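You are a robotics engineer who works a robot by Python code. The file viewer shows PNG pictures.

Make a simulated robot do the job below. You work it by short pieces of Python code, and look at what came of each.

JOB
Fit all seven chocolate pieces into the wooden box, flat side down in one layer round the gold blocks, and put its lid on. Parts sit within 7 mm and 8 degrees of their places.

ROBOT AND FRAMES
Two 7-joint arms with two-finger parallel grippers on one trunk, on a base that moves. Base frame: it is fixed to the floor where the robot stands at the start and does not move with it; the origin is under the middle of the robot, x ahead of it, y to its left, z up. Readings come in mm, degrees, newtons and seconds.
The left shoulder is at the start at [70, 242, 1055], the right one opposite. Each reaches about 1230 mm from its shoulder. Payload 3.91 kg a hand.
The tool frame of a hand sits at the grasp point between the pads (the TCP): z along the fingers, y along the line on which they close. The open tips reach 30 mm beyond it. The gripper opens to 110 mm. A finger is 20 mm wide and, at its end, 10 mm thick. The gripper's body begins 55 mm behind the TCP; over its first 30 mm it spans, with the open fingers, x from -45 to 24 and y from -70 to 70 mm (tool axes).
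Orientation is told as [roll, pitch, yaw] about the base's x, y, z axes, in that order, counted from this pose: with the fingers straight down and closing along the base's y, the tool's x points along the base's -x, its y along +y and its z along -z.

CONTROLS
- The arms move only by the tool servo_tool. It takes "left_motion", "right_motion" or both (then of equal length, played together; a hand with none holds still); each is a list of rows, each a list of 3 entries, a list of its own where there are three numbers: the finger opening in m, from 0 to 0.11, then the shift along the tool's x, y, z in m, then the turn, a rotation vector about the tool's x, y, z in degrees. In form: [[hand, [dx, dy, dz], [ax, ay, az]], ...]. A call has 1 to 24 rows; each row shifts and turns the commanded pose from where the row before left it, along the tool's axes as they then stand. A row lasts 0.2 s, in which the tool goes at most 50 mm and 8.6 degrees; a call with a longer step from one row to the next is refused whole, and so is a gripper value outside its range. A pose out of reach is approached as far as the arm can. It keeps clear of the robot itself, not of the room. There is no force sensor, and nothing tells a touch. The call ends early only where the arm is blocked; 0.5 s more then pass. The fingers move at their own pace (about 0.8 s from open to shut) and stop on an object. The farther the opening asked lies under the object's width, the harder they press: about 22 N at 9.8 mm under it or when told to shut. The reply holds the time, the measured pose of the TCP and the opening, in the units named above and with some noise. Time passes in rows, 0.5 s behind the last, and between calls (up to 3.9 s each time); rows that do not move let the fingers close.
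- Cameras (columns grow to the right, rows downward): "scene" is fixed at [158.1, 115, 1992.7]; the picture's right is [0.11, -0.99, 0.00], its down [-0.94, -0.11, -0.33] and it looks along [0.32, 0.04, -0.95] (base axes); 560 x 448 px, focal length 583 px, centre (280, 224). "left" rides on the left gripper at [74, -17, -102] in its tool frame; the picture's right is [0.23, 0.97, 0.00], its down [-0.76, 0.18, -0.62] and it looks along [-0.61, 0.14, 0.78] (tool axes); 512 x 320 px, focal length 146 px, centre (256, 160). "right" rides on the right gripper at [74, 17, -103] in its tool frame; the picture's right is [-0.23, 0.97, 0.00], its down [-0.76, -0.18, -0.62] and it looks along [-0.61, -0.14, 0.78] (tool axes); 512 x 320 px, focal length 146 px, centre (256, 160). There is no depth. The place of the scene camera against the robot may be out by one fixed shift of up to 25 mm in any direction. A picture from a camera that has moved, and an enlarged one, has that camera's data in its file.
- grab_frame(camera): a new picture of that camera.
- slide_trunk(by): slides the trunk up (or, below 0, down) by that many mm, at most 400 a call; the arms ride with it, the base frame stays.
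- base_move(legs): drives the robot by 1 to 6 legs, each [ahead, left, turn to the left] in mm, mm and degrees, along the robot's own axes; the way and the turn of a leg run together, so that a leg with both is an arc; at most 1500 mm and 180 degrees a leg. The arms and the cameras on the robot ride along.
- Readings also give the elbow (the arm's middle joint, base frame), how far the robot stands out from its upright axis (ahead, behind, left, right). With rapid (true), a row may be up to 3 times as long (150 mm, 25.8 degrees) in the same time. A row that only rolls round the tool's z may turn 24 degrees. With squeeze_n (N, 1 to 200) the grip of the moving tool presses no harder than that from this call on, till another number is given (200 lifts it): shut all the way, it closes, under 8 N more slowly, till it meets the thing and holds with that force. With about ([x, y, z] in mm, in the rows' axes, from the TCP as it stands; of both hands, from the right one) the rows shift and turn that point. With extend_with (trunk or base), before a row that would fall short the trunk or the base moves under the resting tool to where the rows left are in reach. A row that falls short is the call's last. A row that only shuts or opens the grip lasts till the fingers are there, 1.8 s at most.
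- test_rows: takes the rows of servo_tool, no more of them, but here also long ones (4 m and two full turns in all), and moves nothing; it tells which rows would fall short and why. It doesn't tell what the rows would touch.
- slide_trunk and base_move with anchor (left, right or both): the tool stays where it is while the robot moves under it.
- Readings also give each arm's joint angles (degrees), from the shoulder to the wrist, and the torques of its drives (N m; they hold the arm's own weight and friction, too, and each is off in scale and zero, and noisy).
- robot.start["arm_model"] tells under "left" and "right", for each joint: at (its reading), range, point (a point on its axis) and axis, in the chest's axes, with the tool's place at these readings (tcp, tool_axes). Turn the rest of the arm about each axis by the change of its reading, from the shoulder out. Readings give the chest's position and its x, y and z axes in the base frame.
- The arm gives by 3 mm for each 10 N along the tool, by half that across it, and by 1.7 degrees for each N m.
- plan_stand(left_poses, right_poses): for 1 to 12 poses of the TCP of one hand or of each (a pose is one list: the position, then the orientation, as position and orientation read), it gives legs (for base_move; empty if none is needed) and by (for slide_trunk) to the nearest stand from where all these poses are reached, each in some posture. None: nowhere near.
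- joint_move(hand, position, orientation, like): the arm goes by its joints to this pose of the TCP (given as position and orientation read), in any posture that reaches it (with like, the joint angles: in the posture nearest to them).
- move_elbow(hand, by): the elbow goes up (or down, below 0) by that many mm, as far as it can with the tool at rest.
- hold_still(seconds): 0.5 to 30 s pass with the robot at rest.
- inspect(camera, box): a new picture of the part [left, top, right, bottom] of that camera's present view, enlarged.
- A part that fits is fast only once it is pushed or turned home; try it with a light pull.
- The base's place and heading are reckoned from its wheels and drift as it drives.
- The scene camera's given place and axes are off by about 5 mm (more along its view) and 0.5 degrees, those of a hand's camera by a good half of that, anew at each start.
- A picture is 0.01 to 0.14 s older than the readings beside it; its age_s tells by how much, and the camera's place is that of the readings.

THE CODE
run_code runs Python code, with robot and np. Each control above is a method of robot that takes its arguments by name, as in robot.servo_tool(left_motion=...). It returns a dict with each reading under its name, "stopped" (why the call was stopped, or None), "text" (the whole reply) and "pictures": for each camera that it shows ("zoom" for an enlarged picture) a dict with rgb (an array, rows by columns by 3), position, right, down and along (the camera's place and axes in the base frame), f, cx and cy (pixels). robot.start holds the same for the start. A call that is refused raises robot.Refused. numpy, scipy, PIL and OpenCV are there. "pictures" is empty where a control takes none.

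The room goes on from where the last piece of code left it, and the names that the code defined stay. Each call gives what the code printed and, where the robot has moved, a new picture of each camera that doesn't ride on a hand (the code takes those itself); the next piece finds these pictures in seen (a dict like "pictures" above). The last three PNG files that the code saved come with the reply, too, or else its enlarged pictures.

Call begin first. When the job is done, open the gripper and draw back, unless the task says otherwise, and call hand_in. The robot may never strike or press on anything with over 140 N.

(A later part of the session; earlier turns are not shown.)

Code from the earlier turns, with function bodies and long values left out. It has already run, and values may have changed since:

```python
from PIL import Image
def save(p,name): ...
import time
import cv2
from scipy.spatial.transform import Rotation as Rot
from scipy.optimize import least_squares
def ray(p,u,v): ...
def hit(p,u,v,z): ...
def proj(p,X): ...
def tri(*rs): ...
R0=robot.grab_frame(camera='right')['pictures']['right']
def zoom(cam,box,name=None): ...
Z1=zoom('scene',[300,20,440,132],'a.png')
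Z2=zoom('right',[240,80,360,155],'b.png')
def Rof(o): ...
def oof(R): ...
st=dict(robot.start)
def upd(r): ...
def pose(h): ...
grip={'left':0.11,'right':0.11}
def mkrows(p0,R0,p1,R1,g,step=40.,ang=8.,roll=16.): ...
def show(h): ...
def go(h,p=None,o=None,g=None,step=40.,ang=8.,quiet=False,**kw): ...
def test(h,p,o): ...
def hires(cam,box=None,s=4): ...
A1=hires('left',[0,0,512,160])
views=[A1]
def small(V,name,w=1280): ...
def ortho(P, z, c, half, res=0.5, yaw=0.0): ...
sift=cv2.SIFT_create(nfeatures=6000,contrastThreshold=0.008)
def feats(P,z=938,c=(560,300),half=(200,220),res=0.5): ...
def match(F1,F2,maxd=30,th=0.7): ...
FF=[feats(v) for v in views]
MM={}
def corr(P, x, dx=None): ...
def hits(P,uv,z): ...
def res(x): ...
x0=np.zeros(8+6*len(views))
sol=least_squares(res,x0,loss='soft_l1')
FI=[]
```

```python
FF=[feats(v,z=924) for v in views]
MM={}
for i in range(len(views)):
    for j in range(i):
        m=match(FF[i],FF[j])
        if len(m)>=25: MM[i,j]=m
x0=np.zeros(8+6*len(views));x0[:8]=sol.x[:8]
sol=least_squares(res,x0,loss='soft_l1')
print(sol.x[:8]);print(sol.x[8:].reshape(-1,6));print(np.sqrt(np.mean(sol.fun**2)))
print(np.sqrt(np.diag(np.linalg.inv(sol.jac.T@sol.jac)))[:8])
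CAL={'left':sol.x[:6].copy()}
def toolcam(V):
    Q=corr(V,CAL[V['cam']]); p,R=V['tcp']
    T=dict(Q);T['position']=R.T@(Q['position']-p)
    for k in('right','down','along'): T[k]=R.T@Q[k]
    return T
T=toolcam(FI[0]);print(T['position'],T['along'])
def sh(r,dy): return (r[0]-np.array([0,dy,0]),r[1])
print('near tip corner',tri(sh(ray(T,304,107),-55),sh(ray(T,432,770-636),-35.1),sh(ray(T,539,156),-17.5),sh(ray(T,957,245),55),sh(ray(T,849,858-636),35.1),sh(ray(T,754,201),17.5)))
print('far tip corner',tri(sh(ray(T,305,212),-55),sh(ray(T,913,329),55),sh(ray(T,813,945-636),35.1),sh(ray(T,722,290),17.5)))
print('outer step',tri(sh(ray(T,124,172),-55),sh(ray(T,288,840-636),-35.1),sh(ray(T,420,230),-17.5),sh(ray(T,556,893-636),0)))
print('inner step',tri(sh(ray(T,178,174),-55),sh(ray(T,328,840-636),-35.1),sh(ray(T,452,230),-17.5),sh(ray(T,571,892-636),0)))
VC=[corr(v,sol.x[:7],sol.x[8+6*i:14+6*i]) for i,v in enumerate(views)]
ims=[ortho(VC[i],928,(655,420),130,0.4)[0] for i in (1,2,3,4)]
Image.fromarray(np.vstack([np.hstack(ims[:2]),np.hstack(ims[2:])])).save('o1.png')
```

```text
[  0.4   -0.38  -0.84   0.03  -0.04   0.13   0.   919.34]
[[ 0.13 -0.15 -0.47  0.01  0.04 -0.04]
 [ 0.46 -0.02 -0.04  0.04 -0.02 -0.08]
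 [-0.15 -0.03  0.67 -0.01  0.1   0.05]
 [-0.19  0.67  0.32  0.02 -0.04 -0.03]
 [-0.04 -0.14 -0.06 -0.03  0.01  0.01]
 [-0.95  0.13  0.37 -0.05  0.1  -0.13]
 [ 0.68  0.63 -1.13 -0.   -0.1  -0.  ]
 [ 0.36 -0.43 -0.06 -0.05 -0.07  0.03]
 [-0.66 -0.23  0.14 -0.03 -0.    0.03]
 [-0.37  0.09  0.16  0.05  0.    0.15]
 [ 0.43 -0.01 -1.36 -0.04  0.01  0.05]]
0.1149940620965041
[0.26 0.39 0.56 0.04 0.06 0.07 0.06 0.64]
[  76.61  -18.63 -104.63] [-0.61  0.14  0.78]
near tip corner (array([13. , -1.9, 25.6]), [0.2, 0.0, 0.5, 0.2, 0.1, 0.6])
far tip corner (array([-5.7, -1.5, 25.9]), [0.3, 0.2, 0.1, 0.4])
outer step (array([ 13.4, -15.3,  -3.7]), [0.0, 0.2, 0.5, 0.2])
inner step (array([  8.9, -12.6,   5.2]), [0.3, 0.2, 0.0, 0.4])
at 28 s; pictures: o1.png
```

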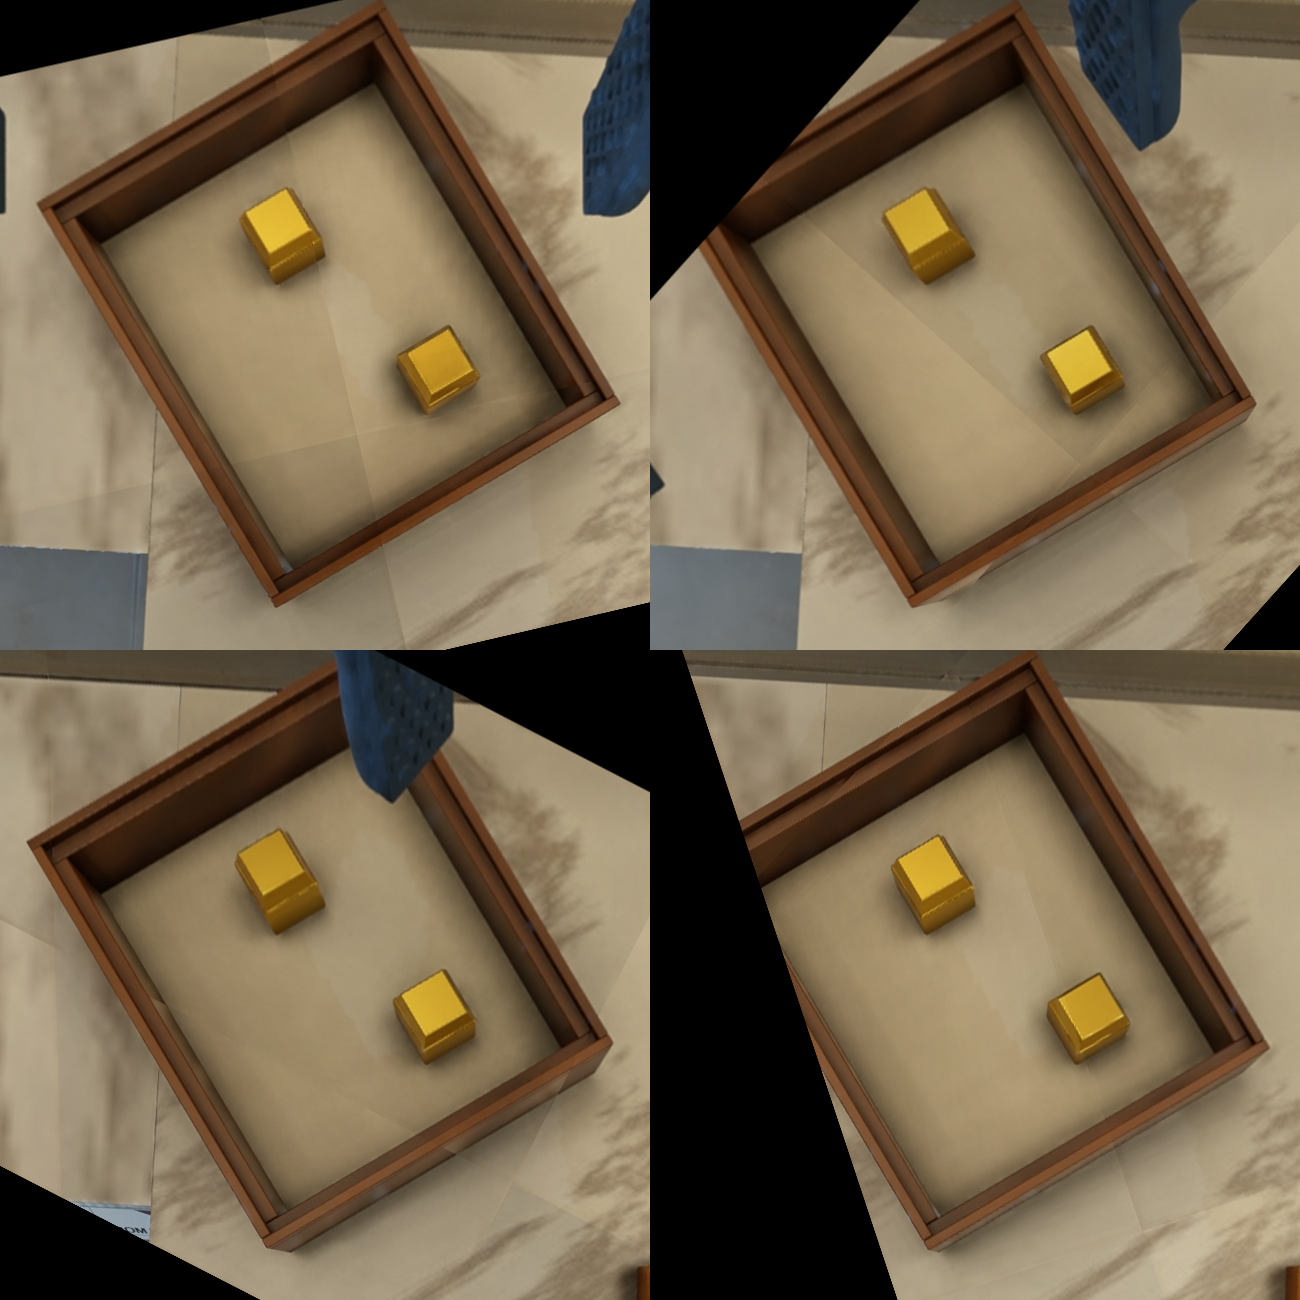

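```python
for V in views+FI:
    p,R=V['tcp']
    C=np.stack([V['right'],V['down'],V['along']],1)
    print(R.T@(V['position']-p), (R.T@V['along'])*100,(R.T@V['right'])*100)
for i in range(4):
    r=upd(robot.hold_still(seconds=0.5)); f=robot.grab_frame(camera='left'); print(r['left_position'],r['left_orientation'],f['pictures']['left']['position'],f['pictures']['left']['along']*100)
print(f.keys(), f['text'])
```

```text
[  73.6   -16.66 -103.24] [-60.59  14.31  78.25] [22.75 97.38 -0.2 ]
[  75.06  -17.36 -102.23] [-60.71  14.23  78.17] [22.84 97.35  0.02]
[  72.87  -16.56 -101.37] [-60.89  13.84  78.11] [22.45 97.45  0.23]
[  72.85  -17.85 -101.53] [-60.6   14.13  78.28] [22.69 97.39 -0.02]
[  74.03  -16.65 -103.16] [-60.58  13.89  78.34] [22.57 97.42  0.18]
[  72.82  -17.01 -102.72] [-60.76  14.25  78.13] [22.83 97.36 -0.01]
[  74.89  -17.88 -103.39] [-60.7   14.21  78.19] [22.59 97.42 -0.16]
[  74.46  -15.75 -102.47] [-60.63  14.13  78.26] [22.75 97.38  0.04]
[  73.4   -16.47 -103.86] [-60.49  13.95  78.4 ] [22.69 97.39  0.18]
[  73.21  -16.54 -102.11] [-60.73  14.09  78.19] [22.53 97.44 -0.05]
[  73.44  -17.46 -103.18] [-60.71  14.07  78.19] [22.72 97.39  0.13]
[  75.72  -18.83 -104.2 ] [-60.64  14.1   78.25] [22.73 97.38  0.07]
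[  73.    -18.89 -102.34] [-60.71  14.16  78.18] [22.74 97.37  0.01]
[  72.1   -18.29 -102.04] [-60.75  13.97  78.19] [22.62 97.42  0.16]
[  72.88  -16.17 -102.51] [-60.81  14.3   78.09] [22.82 97.35 -0.06]
[520.7, 298.8, 1080.3] [-0.6, 0.1, 0.0] [ 448.   283.7 1183.1] [ 60.67  13.48 -78.34]
[520.7, 298.8, 1080.3] [-0.6, 0.1, 0.0] [ 448.   283.7 1183.1] [ 60.67  13.48 -78.34]
[520.7, 298.8, 1080.3] [-0.6, 0.1, 0.0] [ 448.   283.7 1183.1] [ 60.67  13.48 -78.34]
[520.7, 298.8, 1080.3] [-0.6, 0.1, 0.0] [ 448.   283.7 1183.1] [ 60.67  13.48 -78.34]
dict_keys(['stopped', 'text', 'taken', 'pictures']) taken
at 30 s; pictures: scene
```

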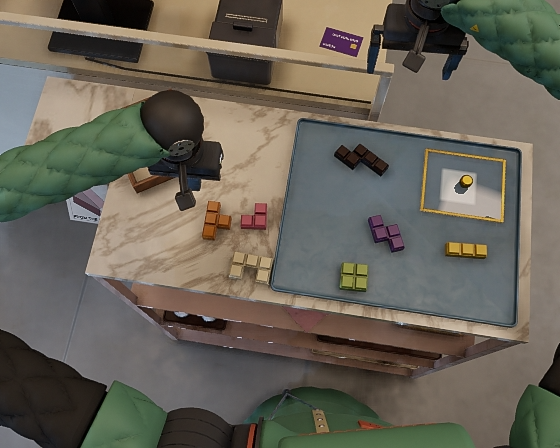

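```python
for V in FI: print(V['position'],V['along']*100,V['tcp'][0])
MP={'left':np.array([73.7,-17.1,-102.6]),'right':np.array([73.7,17.1,-102.6])}
def orthn(C):
    U,_,Vt=np.linalg.svd(C);return U@Vt
MC={}
a=np.array([-0.6068,0.1411,0.7822]);r_=np.array([0.2270,0.9739,0.0]);MC['left']=orthn(np.stack([r_,np.cross(a,r_),a],1))
a=np.array([-0.6068,-0.1411,0.7822]);r_=np.array([-0.2270,0.9739,0.0]);MC['right']=orthn(np.stack([r_,np.cross(a,r_),a],1))
def tcp_of(P,h):
    C=orthn(np.stack([P['right'],P['down'],P['along']],1)); R=C@MC[h].T
    return P['position']-R@MP[h],R
for V in views:
    p,R=tcp_of(V,'left'); print(p,oof(R))
def grid(im,toW,step=10,col=(255,255,255)):
    return im
ims=[ortho(VC[i],928,(655,420),(105,95),0.3,30.7)[0] for i in (1,2,3,4)]
Image.fromarray(np.hstack(ims[:2])).save('o1.png');Image.fromarray(np.hstack(ims[2:])).save('o2.png')
print(ims[0].shape)
for i in (1,2,3,4): print(VC[i]['position'])
```

```text
[ 447.1  282.1 1183. ] [ 60.78  13.55 -78.24] [ 523.   300.2 1078.8]
[ 447.5  282.2 1182.5] [ 60.71  13.48 -78.3 ] [ 520.5  300.2 1080. ]
[ 448.7  282.8 1182.5] [ 60.75  13.29 -78.31] [ 520.8  300.2 1080.3]
[ 448.   283.7 1183.1] [ 60.67  13.48 -78.34] [ 520.7  298.8 1080.3]
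[ 579.99  428.68 1123.6 ] [-0.09  0.06  0.03]
[ 639.59  412.26 1099.39] [0.31 0.16 0.09]
[ 619.    399.39 1100.01] [-0.2  -0.13 34.96]
[ 599.39  329.65 1087.46] [  0.01  -0.04 -40.2 ]
[ 559.4   329.77 1129.51] [  0.08   0.09 -84.67]
[ 520.49  281.15 1069.62] [ 0.03  0.23 -0.32]
[ 499.29  298.93 1111.58] [-0.02 19.99 -0.06]
[ 498.63  300.75 1079.93] [ 0.2  34.93 -0.05]
[ 520.12  321.37 1080.81] [-29.83   5.12   0.33]
[ 521.44  279.66 1080.76] [24.63  4.92 -0.39]
[ 538.64  301.45 1071.36] [  0.54 -15.13  -0.18]
(700, 633, 3)
[ 565.76  394.67 1202.49]
[ 567.    342.93 1203.59]
[ 531.26  365.6  1190.74]
[ 535.48  402.17 1232.57]
at 30 s; pictures: o1.png, o2.png
```

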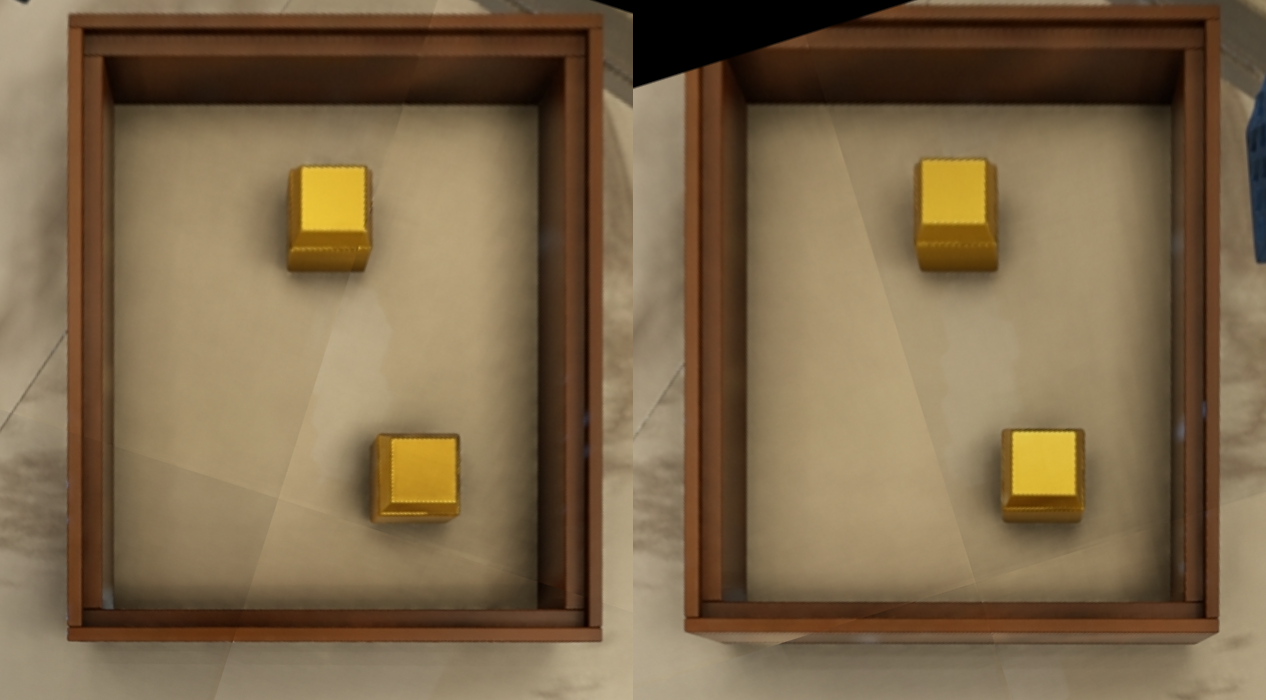

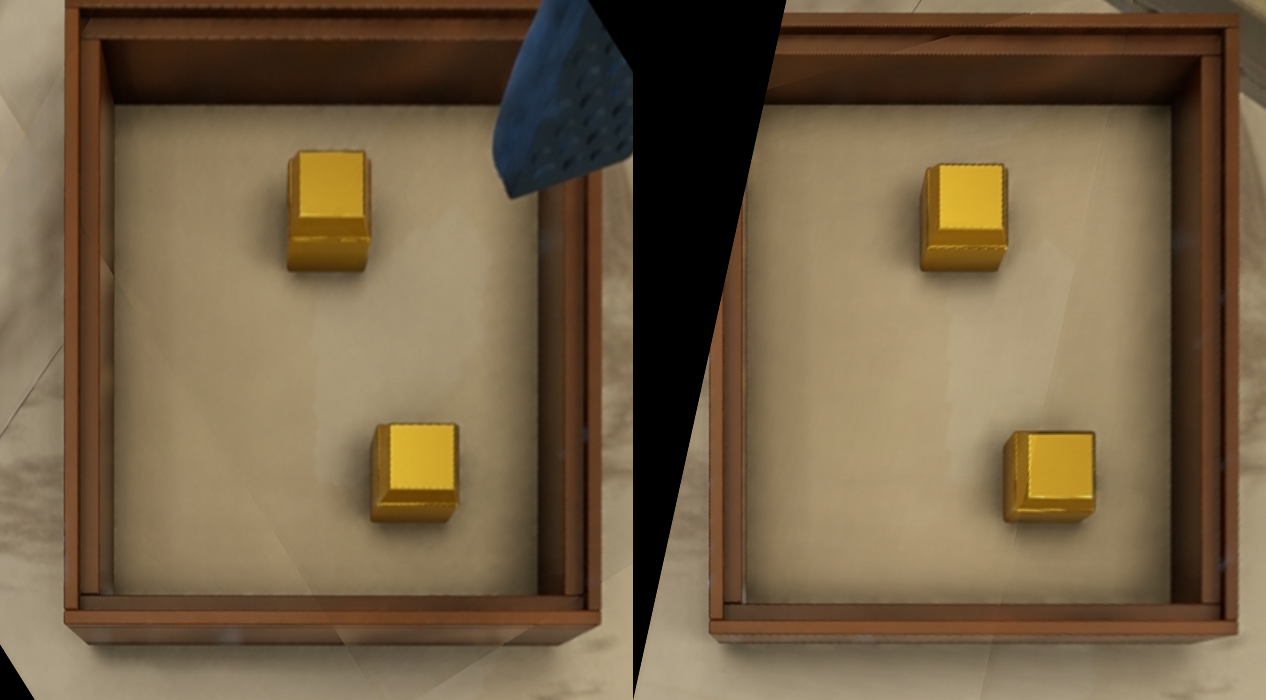

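```python
shapes={'T':["X.","XX","X."],'L':[".X","XX"],'U':["XXX","X.X"],'N':[".XXX","XX.."],'S':["X.","XX",".X"],'O':["XX","XX"],'I':["XXX"]}
def cells(s): return [(r,c) for r,l in enumerate(s) for c,ch in enumerate(l) if ch=='X']
def norm(cs):
    r0=min(r for r,c in cs);c0=min(c for r,c in cs);return tuple(sorted((r-r0,c-c0) for r,c in cs))
def rots(cs):
    out=set()
    for k in range(4):
        out.add(norm(cs));cs=[(-c,r) for r,c in cs]
    return out
gold={(1,2),(4,3)}
sols=[]
def solve(occ,left,pl):
    if not left: sols.append(dict(pl));return
    e=min((r,c) for r in range(6) for c in range(5) if (r,c) not in occ)
    for n in left:
        for sh_ in rots(cells(shapes[n])):
            d=(e[0]-sh_[0][0],e[1]-sh_[0][1]);cs=[(r+d[0],c+d[1]) for r,c in sh_]
            if all(0<=r<6 and 0<=c<5 and (r,c) not in occ for r,c in cs):
                solve(occ|set(cs),[m for m in left if m!=n],pl+[(n,cs)])
solve(set(gold),list(shapes),[])
print(len(sols))
for s in sols:
    G=[['#']*5 for _ in range(6)]
    for n,cs in s.items():
        for r,c in cs:G[r][c]=n
    print('\n'.join(' '.join(l) for l in G),'\n')
SC=hires('scene',[0,0,560,336])
im,_=ortho(SC,940,(560,100),(210,450),0.7);Image.fromarray(im).save('o1.png')
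```

```text
1
S I I I T
S S # T T
U S U N T
U U U N N
O O L # N
O O L L N
at 30 s; pictures: o1.png
```

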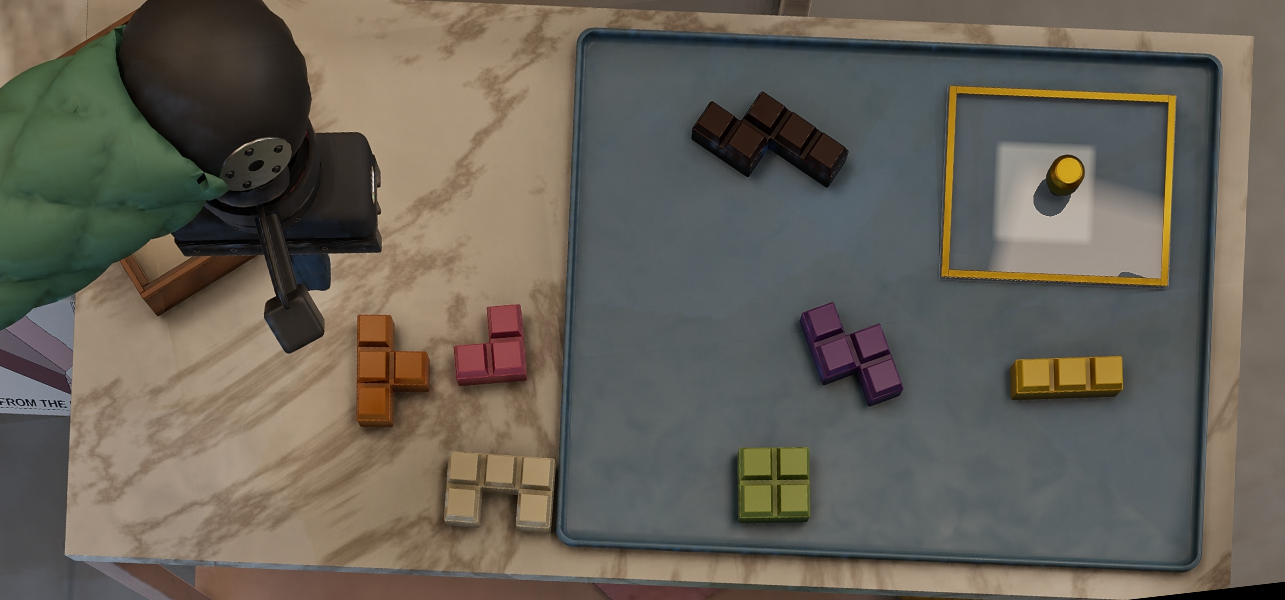

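```python
ZT=919.4
for i in (3,4,5,6,7,8,9,10): print(i,VC[i]['position'])
ims=[ortho(VC[i],ZT+20,(505,250),(55,75),0.24,0)[0] for i in (3,5,8,9)]
Image.fromarray(np.vstack([np.hstack(ims[:2]),np.hstack(ims[2:])])).save('o1.png');print(ims[0].shape)
```

```text
3 [ 531.26  365.6  1190.74]
4 [ 535.48  402.17 1232.57]
5 [ 445.26  264.73 1173.3 ]
6 [ 465.08  282.73 1232.77]
7 [ 496.77  283.07 1207.  ]
8 [ 453.67  357.35 1184.98]
9 [ 453.78  221.91 1173.6 ]
10 [ 440.16  283.89 1149.82]
(458, 625, 3)
at 30 s; pictures: o1.png
```

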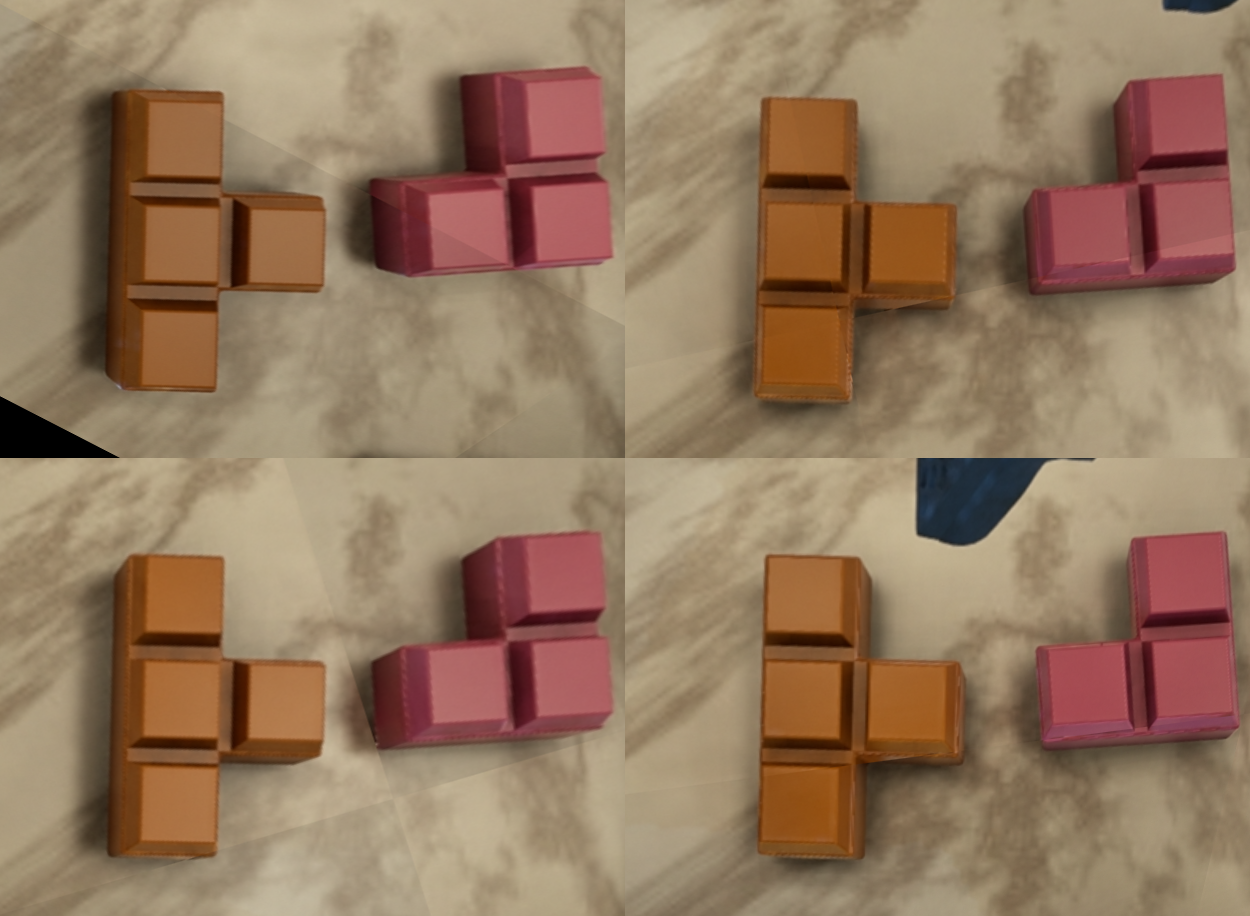

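```python
from scipy.optimize import minimize
from scipy.ndimage import map_coordinates
def prep(P,sig=0.9):
    key='G%.1f'%sig
    if key not in P:
        im=np.sqrt(P['rgb'].astype(np.float32))*16
        im=cv2.GaussianBlur(im,(0,0),sig)
        P[key]=np.concatenate([cv2.Sobel(im,cv2.CV_32F,1,0,ksize=1),cv2.Sobel(im,cv2.CV_32F,0,1,ksize=1)],2)/2
    return P[key]
def bil(G,uv):
    H,W=G.shape[:2];u=uv[:,0]-0.5;v=uv[:,1]-0.5
    ok=(u>=0)&(u<W-1)&(v>=0)&(v<H-1)
    u=np.clip(u,0,W-1.001);v=np.clip(v,0,H-1.001);i=v.astype(int);j=u.astype(int);a=(v-i)[:,None];b=(u-j)[:,None]
    return ((G[i,j]*(1-b)+G[i,j+1]*b)*(1-a)+(G[i+1,j]*(1-b)+G[i+1,j+1]*b)*a)*ok[:,None]
def boxpart(x0,x1,y0,y1,z0,z1):
    return np.array([[1,0,0,x1],[-1,0,0,-x0],[0,1,0,y1],[0,-1,0,-y0],[0,0,1,z1],[0,0,-1,-z0]],float)
def frust(cx,cy,w,t,z0,z1):
    k=(w-t)/(z1-z0);P=[]
    for nx,ny in((1,0),(-1,0),(0,1),(0,-1)): P.append([nx,ny,k,nx*cx+ny*cy+w+k*z0])
    return np.array(P+[[0,0,1,z1],[0,0,-1,-z0]],float)
def sq(cx,cy,w,z,wy=None):
    wy=w if wy is None else wy
    c=[(cx+w,cy+wy,z),(cx-w,cy+wy,z),(cx-w,cy-wy,z),(cx+w,cy-wy,z)]
    return [(c[i],c[(i+1)%4]) for i in range(4)]
# piece frame = box frame (x to the far side, y to the left), origin at the middle of the box floor
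SOL=sols[0]
def cxy(rc,pitch=25.): return ((2.5-rc[0])*pitch,(2-rc[1])*pitch)
PS=dict(pitch=25.,w=11.6,h1=15.,wb=10.8,t=9.,h2=20.5)
def piece_model(cs,S=None,org=None):
    S=S or PS; pitch,w,h1,wb,t,h2=[S[k] for k in('pitch','w','h1','wb','t','h2')]
    if org is None: org=np.mean([cxy(c,pitch) for c in cs],0)
    segs=[];parts=[];cs=set(cs)
    for rc in sorted(cs):
        x,y=np.array(cxy(rc,pitch))-org
        segs+=sq(x,y,t,h2)+sq(x,y,wb,h1)
        parts+=[boxpart(x-w,x+w,y-w,y+w,0,h1),frust(x,y,wb,t,h1,h2)]
        for dr,dc in((1,0),(-1,0),(0,1),(0,-1)):
            n=np.array([-dr,-dc],float);tv=np.array([-n[1],n[0]])
            if (rc[0]+dr,rc[1]+dc) in cs:
                a=np.array([x,y])+n*pitch/2;e=np.abs(n)*(pitch/2-w+1)+np.abs(tv)*w
                if dr+dc>0: parts.append(boxpart(a[0]-e[0],a[0]+e[0],a[1]-e[1],a[1]+e[1],0,h1))
            else:
                a=np.array([x,y])+n*w
                for z in(0,h1): segs.append(((*(a-tv*w),z),(*(a+tv*w),z)))
    return np.array(segs,float),parts
def samples(segs,n=6,ns=None):
    P=[];D=[]
    for i,(a,b) in enumerate(segs):
        k=n if ns is None else ns[i]
        s=(np.arange(k)+0.5)/k*0.86+0.07
        P.append(a+np.outer(s,b-a));D.append(np.tile((b-a)/np.linalg.norm(b-a),(k,1)))
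    return np.vstack(P),np.vstack(D)
def visible(X,cam,parts,eps=0.06):
    d=cam-X;vis=np.ones(len(X),bool)
    for H in parts:
        num=(H[:,3]-eps)-X@H[:,:3].T;den=d@H[:,:3].T
        with np.errstate(divide='ignore',invalid='ignore'): tt=num/den
        t0=np.where(den<0,tt,-np.inf).max(1);t1=np.where(den>0,tt,np.inf).min(1)
        par=((np.abs(den)<1e-12)&(num<0)).any(1)
        vis&=~((np.maximum(t0,0)<np.minimum(t1,1))&~par)
    return vis
def TR(x): # x,y,z,yaw,(roll,pitch in own axes)
    R=Rot.from_euler('z',x[3],degrees=True).as_matrix()
    if len(x)>4: R=R@Rot.from_rotvec([x[4],x[5],0],degrees=True).as_matrix()
    return np.array(x[:3],float),R
def escore(P,X,D,sig):
    uv=proj(P,X);tv=proj(P,X+D*0.5)-uv;tv/=np.linalg.norm(tv,axis=1)[:,None]+1e-9
    g=bil(prep(P,sig),uv);gn=g[:,:3]*(-tv[:,1:2])+g[:,3:]*tv[:,0:1]
    return np.sqrt(np.linalg.norm(gn,axis=1)+0.3)
def vismask(P,X,parts,pose_,extra=()):
    p,R=TR(pose_);v=visible(X,R.T@(P['position']-p),parts)
    W=X@R.T+p
    for (q,Rq),pp in extra: v&=visible((W-q)@Rq,Rq.T@(P['position']-q),pp)
    uv=proj(P,W);H,Wd=P['rgb'].shape[:2]
    return v&(uv[:,0]>3)&(uv[:,0]<Wd-3)&(uv[:,1]>3)&(uv[:,1]<H-3)&((W-P['position'])@P['along']>10)
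def nm(f,x0,sc,it=600):
    x0=np.array(x0,float);sc=np.array(sc,float)
    r=minimize(lambda u:f(x0+u*sc),np.zeros(len(x0)),method='Nelder-Mead',options=dict(initial_simplex=np.vstack([np.zeros(len(x0)),np.eye(len(x0))]),xatol=0.01,fatol=1e-5,maxfev=it*len(x0)))
    return x0+r.x*sc,r.fun
def fitpose(Ps,model,x0,free=(0,1,3),search=(0,0),extra=(),ns=None,sigs=(1.6,0.9)):
    segs,parts=model;X,D=samples(segs,6,ns);x=np.array(x0,float);free=list(free)
    def mk(x,sig):
        vs=[vismask(P,X,parts,x,extra) for P in Ps];n=max(1,sum(v.sum() for v in vs))
        XD=[(X[v],D[v]) for v in vs]
        def f(y):
            p,R=TR(y);return -sum(escore(P,a@R.T+p,b@R.T,sig).sum() for P,(a,b) in zip(Ps,XD) if len(a))/n
        return f
    if search[0]>0:
        f=mk(x,1.6);c=[]
        for da in np.arange(-search[1],search[1]+.01,1.5):
            for dx in np.arange(-search[0],search[0]+.01,1.):
                for dy in np.arange(-search[0],search[0]+.01,1.):
                    y=x.copy();y[0]+=dx;y[1]+=dy;y[3]+=da;c.append((f(y),tuple(y)))
        c.sort();cands=[np.array(k[1]) for k in c[:4]]
    else: cands=[x]
    best=None
    for x in cands:
        for sig in sigs:
            f=mk(x,sig)
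            def g(u):
                y=x.copy();y[free]=u;return f(y)
            u,val=nm(g,x[free],[0.4]*len(free));x=x.copy();x[free]=u
        if best is None or val<best[1]: best=(x,val)
    return best[0],-best[1]
def overlay(P,items,margin=25,scale=None,extra=(),size=620):
    pts=[]
    for (segs,parts),x in items:
        X,D=samples(segs,ns=[max(3,int(np.linalg.norm(b-a)/2.5)) for a,b in segs]);v=vismask(P,X,parts,x,extra);p,R=TR(x);pts.append(proj(P,X[v]@R.T+p))
    al=np.vstack(pts);H,W=P['rgb'].shape[:2]
    x0,y0=np.maximum(al.min(0)-margin,0).astype(int);x1,y1=np.minimum(al.max(0)+margin,[W,H]).astype(int)
    s=size/max(x1-x0,y1-y0);im=cv2.resize(P['rgb'][y0:y1,x0:x1],None,fx=s,fy=s,interpolation=cv2.INTER_CUBIC)
    for k,q in enumerate(pts):
        for u,v in (q-[x0,y0])*s-0.5: cv2.circle(im,(int(u*16),int(v*16)),12,[(0,255,0),(0,255,255),(255,255,255)][k%3],-1,cv2.LINE_AA,4)
    out=np.zeros((size,size,3),np.uint8);im=im[:size,:size];out[:im.shape[0],:im.shape[1]]=im
    return out
PM={n:piece_model(cs) for n,cs in SOL.items()}
Ps=[VC[i] for i in(3,5,6,8,9)]
xT,s=fitpose(Ps,PM['T'],[502,276,ZT,180-1.5],search=(5,3));print(xT,s)
xL,s=fitpose(Ps,PM['L'],[514,198,ZT,90+3],search=(5,3));print(xL,s)
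Image.fromarray(np.hstack([overlay(P,[(PM['T'],xT),(PM['L'],xL)]) for P in (VC[5],VC[8])])).save('o1.png')
```

```text
[501.44 275.7  919.4  178.4 ] 3.8211889854764807
[514.66 197.54 919.4   93.78] 3.1320659337771755
at 30 s; pictures: o1.png
```

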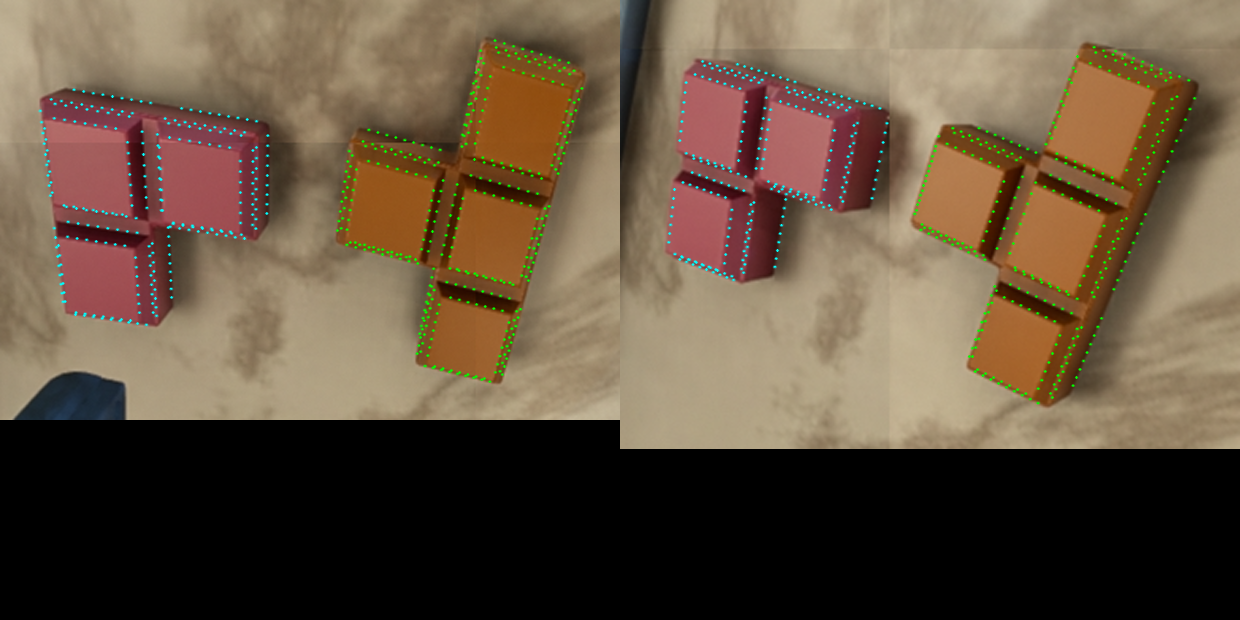

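```python
keys=['pitch','w','h1','wb','t','h2']
Ps=[VC[i] for i in(0,3,4,5,6,7,8,9,10)]
def shapefit(u0):
    S=dict(zip(keys,u0[:6]));vs={}
    for n,x in(('T',xT),('L',xL)):
        segs,parts=piece_model(SOL[n],S);X,D=samples(segs);vs[n]=[vismask(P,X,parts,x) for P in Ps]
    def f(u):
        S=dict(zip(keys,u[:6]));tot=0;k=0
        for n,x in(('T',[u[7],u[8],u[6],u[9]]),('L',[u[10],u[11],u[6],u[12]])):
            X,D=samples(piece_model(SOL[n],S)[0]);p,R=TR(x)
            for P,v in zip(Ps,vs[n]):
                if v.any(): tot+=escore(P,X[v]@R.T+p,D[v]@R.T,0.9).sum();k+=v.sum()
        return -tot/k
    r=minimize(f,u0,method='Powell',options=dict(xtol=0.02,ftol=1e-5,direc=np.eye(13)*0.2,maxfev=2500))
    return r.x,r.fun
u=np.r_[[PS[k] for k in keys],ZT,xT[[0,1,3]],xL[[0,1,3]]]
t0=time.time()
u,v=shapefit(u);print(u,v,time.time()-t0)
BS=dict(ix=76.1,iy=63.6,hl=22.,lw=5.,hr=28.,rw=4.,zb=-8.6)
def box_model(B=None,withgold=True):
    B=B or BS;ix,iy,hl,lw,hr,rw,zb=[B[k] for k in('ix','iy','hl','lw','hr','rw','zb')]
    segs=sq(0,0,ix,0,iy)+sq(0,0,ix,hl,iy)+sq(0,0,ix+lw,hl,iy+lw)+sq(0,0,ix+lw,hr,iy+lw)+sq(0,0,ix+lw+rw,hr,iy+lw+rw)+sq(0,0,ix+lw+rw,zb,iy+lw+rw)
    ox,oy=ix+lw+rw,iy+lw+rw;parts=[boxpart(-ox,ox,-oy,oy,zb,0)]
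    for (a,b,h) in((ix,iy,hl),(ix+lw,iy+lw,hr)):
        parts+=[boxpart(a,ox,-oy,oy,zb,h),boxpart(-ox,-a,-oy,oy,zb,h),boxpart(-ox,ox,b,oy,zb,h),boxpart(-ox,ox,-oy,-b,zb,h)]
    segs=np.array(segs,float);ns=[24]*len(segs)
    if withgold:
        for g_ in gold:
            s,p=piece_model([g_],org=np.zeros(2));segs=np.vstack([segs,s]);parts+=p;ns+=[6]*len(s)
    return (segs,parts),ns
BM,BN=box_model()
Ps=[VC[i] for i in(0,1,2,3,4)]
xB,s=fitpose(Ps,BM,[655+1.5,420-2.3,928,30.7],search=(3,0),ns=BN);print(xB,s)
Image.fromarray(np.hstack([overlay(P,[(BM,xB)]) for P in (VC[1],VC[3])])).save('o1.png')
```

```text
[ 25.02  11.84  14.75  10.83   9.01  21.41 920.25 501.39 275.77 178.41 514.56 197.9   93.73] -3.795478823284984 3.7199032306671143
[654.15 416.28 928.    30.63] 3.990761928238068
at 30 s; pictures: o1.png
```

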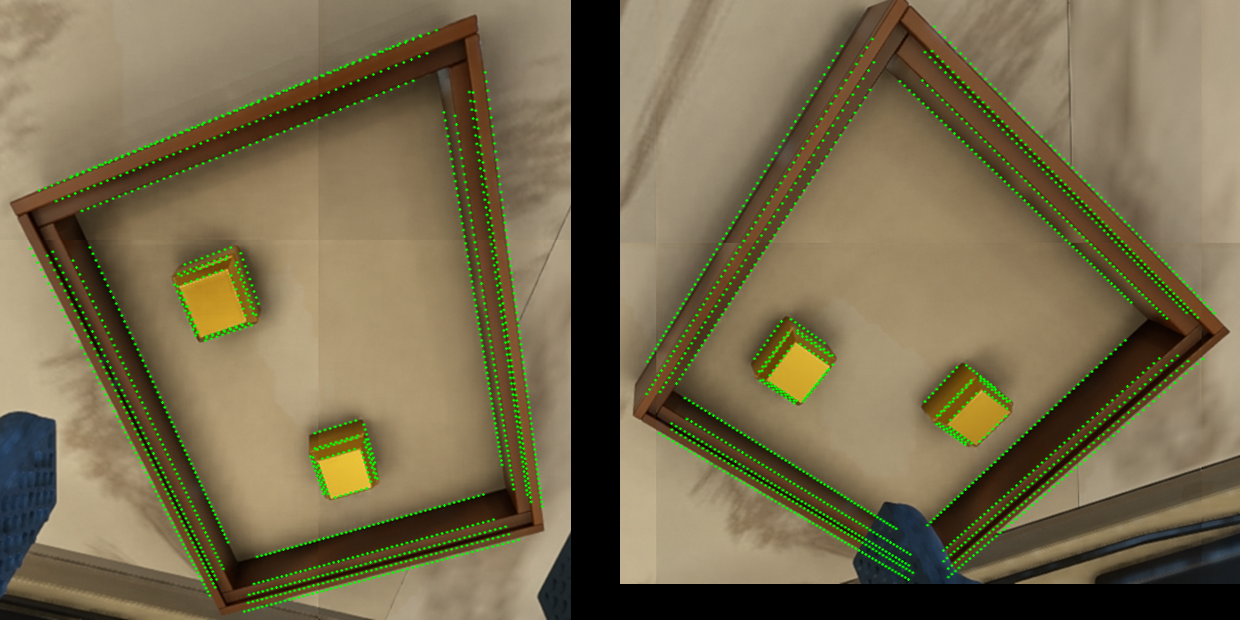

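```python
PS.update(pitch=25.,w=11.85,h1=15.4,wb=10.85,t=9.,h2=22.)
bk=['ix','iy','hl','lw','hr','rw','zb']
Ps=[VC[i] for i in(0,1,2,3,4,5)]
def boxfit(u0,sig):
    def mk(u):
        B=dict(zip(bk,u[:7]));return box_model(B)
    (segs,parts),ns=mk(u0);X,D=samples(segs,6,ns);vs=[vismask(P,X,parts,u0[7:11]) for P in Ps]
    def f(u):
        (segs,_),ns=mk(u);X,D=samples(segs,6,ns);p,R=TR(u[7:11]);tot=0;k=0
        for P,v in zip(Ps,vs):
            if v.any(): tot+=escore(P,X[v]@R.T+p,D[v]@R.T,sig).sum();k+=v.sum()
        return -tot/k
    r=minimize(f,u0,method='Powell',options=dict(xtol=0.02,ftol=1e-5,direc=np.eye(11)*0.2,maxfev=2500))
    return r.x,r.fun
for hl,hr in((22,28),(24,28),(24,30),(23,27)):
    u=np.r_[76,63.5,hl,5,hr,4,-8,xB[0],xB[1],927.5,xB[3]]
    u,v=boxfit(u,1.6);u,v=boxfit(u,0.9);print(u,v)
```

```text
[ 76.2   63.58  22.98   5.36  26.46   3.71  -5.98 654.23 416.34 927.68  30.61] -4.48917926093535
[ 76.21  63.59  22.96   5.36  26.44   3.71  -5.97 654.24 416.34 927.68  30.61] -4.489199195623579
[ 76.2   63.58  22.95   5.35  26.41   3.72  -6.02 654.24 416.34 927.72  30.61] -4.489319961821298
[ 76.2   63.58  22.94   5.35  26.41   3.72  -6.02 654.23 416.34 927.72  30.61] -4.4894108251326905
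at 30 s; pictures: none, as the robot has not moved
```

```python
Image.fromarray(VC[4]['rgb'][:,1024:]).save('v1.png')
Image.fromarray(VC[2]['rgb'][:,:1024]).save('v2.png')
Image.fromarray(VC[3]['rgb'][:,1024:]).save('v3.png')
print(hit(R0,52,102,0),hit(R0,93,80,0),hit(R0,93,80,850))
```

```text
[  613.29 -1826.56     0.  ] [  556.21 -1327.78     0.  ] [ 607.44 -469.46  850.  ]
at 30 s; pictures: v1.png, v2.png, v3.png
```

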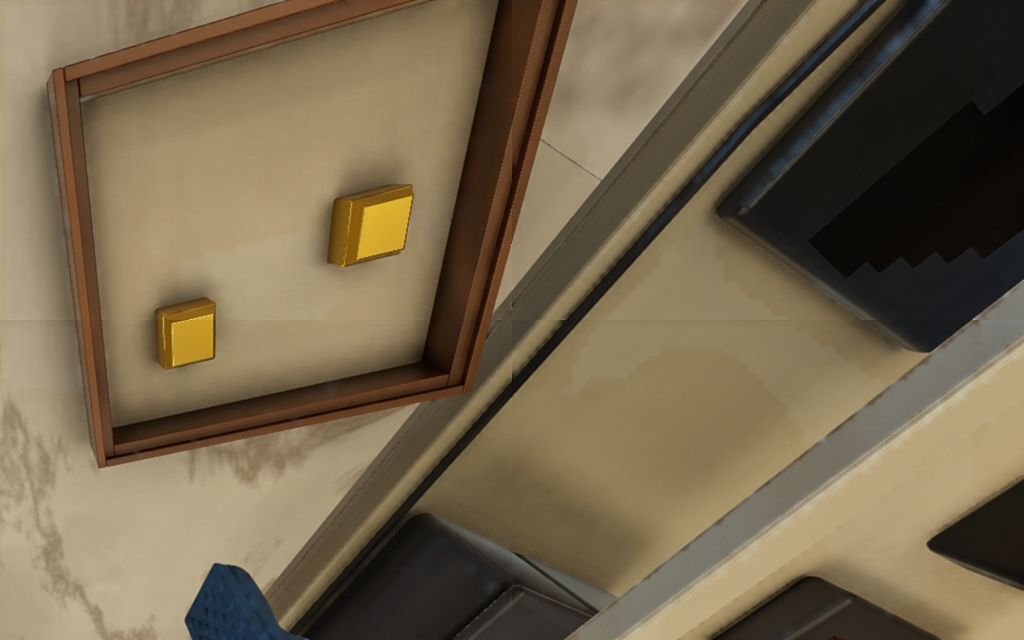

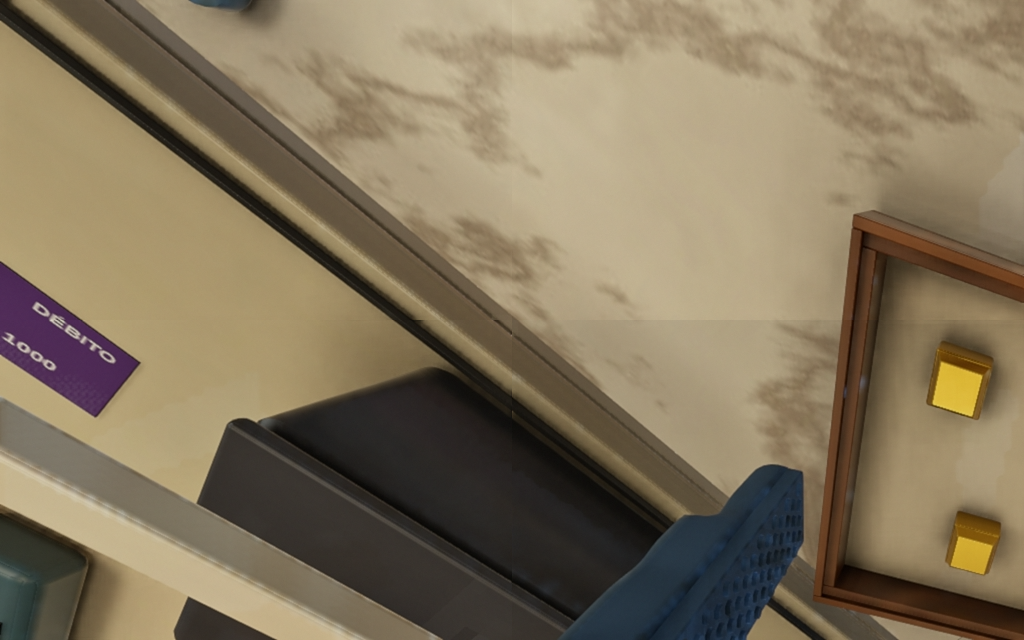

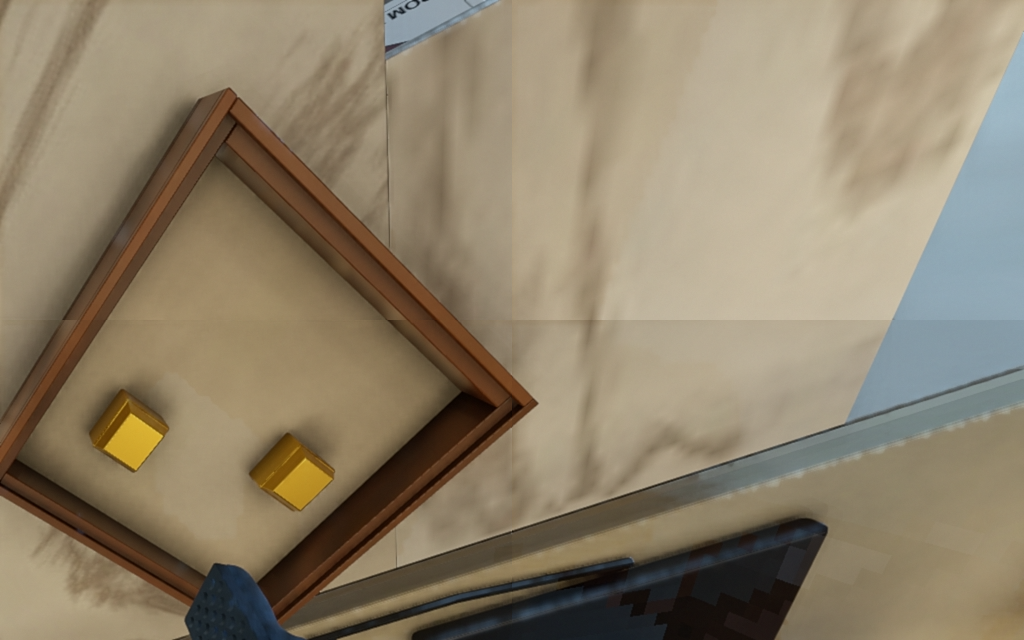

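```python
ZT=919.6
FF=[feats(v,z=ZT) for v in VC]
FS=feats(SC,z=ZT)
Wp=[];Up=[]
for i,F in enumerate(FF):
    m=match(FS,F,maxd=50,th=1.0)
    if len(m)>20: Wp.append(F[0][m[:,1]]);Up.append(FS[1][m[:,0]])
Wp=np.vstack(Wp);Up=np.vstack(Up);print(len(Wp))
def rs(x): return np.r_[((proj(corr(SC,x),Wp)-Up)/np.sqrt(len(Wp)/50)).ravel(),x[:3]/15,x[3:]/0.5]
ss=least_squares(rs,np.zeros(6),loss='soft_l1');print(ss.x,np.std(proj(corr(SC,ss.x),Wp)-Up,0))
CAL['scene']=ss.x
def plane(P,a,b):
    o,d1=ray(P,*a);_,d2=ray(P,*b);n=np.cross(d1,d2);n/=np.linalg.norm(n);return n,n@o
def line(pl,ys=(0,400)):
    A=np.array([p[0] for p in pl]);b=np.array([p[1] for p in pl])
    for y in ys:
        s=np.linalg.lstsq(A[:,[0,2]],b-A[:,1]*y,rcond=None)[0];print('  y',y,'x,z',s,A[:,[0,2]]@s+A[:,1]*y-b)
Z1c=corr(Z1,CAL['scene'])
print('lower');line([plane(VC[4],(1024+570,636),(1024+1020,283)),plane(VC[2],(0,398),(440,637)),plane(Z1c,(0,178),(368,225)),plane(Z2,(122,235),(510,181))])
print('upper');line([plane(VC[4],(1024+645,636),(1024+1020,335)),plane(VC[2],(0,447),(365,637)),plane(Z1c,(0,159),(372,208)),plane(Z2,(123,252),(510,197))])
print('corner',tri(ray(Z1c,375,208),ray(Z2,123,252)))
print('table back edge',hit(VC[2],140,0,ZT),hit(VC[2],720,490,ZT),hit(VC[4],1024+600,180,ZT))
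```

```text
5061
[-0.59 12.62 11.09 -0.09  0.22  0.78] [0.41 0.31]
lower
  y 0 x,z [ 769.43 1056.93] [ 0.9  -0.85  0.14  0.09]
  y 400 x,z [ 798.29 1050.55] [-0.94  0.15 -4.03 -3.31]
upper
  y 0 x,z [ 759.76 1086.24] [-11.23  10.84  -0.78  -0.37]
  y 400 x,z [ 797.44 1065.  ] [-1.48  1.15 -2.02 -1.72]
corner (array([ 760.6,  -27. , 1082.2]), [0.2, 0.2])
table back edge [755.46 111.23 919.6 ] [769.41 331.55 919.6 ] [777.15 481.36 919.6 ]
at 30 s; pictures: none, as the robot has not moved
```

```python
def snap(h='left',box=[0,0,512,160],s=4,settle=0.5):
    if settle: upd(robot.hold_still(seconds=settle))
    V=hires(h,box,s); Q=corr(V,CAL[h]); Q['raw']={k:V[k] for k in('position','right','down','along')}
    return Q
go('left',[600,380,1100],[0,0,-90],g=0.11)
go('left',[600,380,1020],[0,0,-90])
W1=snap(box=[256,0,512,240])
Za=corr(zoom('scene',[90,40,230,152],'a.png'),CAL['scene'])
go('left',[600,380,1170],[0,0,-90])
go('left',[710,380,1170],[0,0,-90])
W2=snap(box=[128,0,384,240])
Image.fromarray(W1['rgb']).save('v1.png');Image.fromarray(W2['rgb']).save('v2.png')
```

```text
left [600.2, 382.1, 1098.8] [-0.3, 0.4, -89.9] open 110.0 q [127.1, 68.9, -104.6, 119.7, 110.9, -101.3, -38.9] t 32.9
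left [601.9, 379.0, 1021.2] [0.2, 0.0, -89.8] open 110.0 q [122.7, 70.9, -107.7, 123.2, 105.4, -95.1, -38.4] t 34.4
left [598.8, 381.0, 1167.9] [0.2, 0.0, -89.8] open 110.0 q [131.0, 66.9, -101.9, 115.7, 115.3, -105.8, -39.1] t 36.7
left [709.5, 377.4, 1170.4] [-0.3, -0.2, -90.4] open 110.0 q [127.1, 58.3, -104.0, 101.9, 112.3, -103.2, -46.6] t 37.9
at 38 s; pictures: scene, a.png, v1.png, v2.png
```

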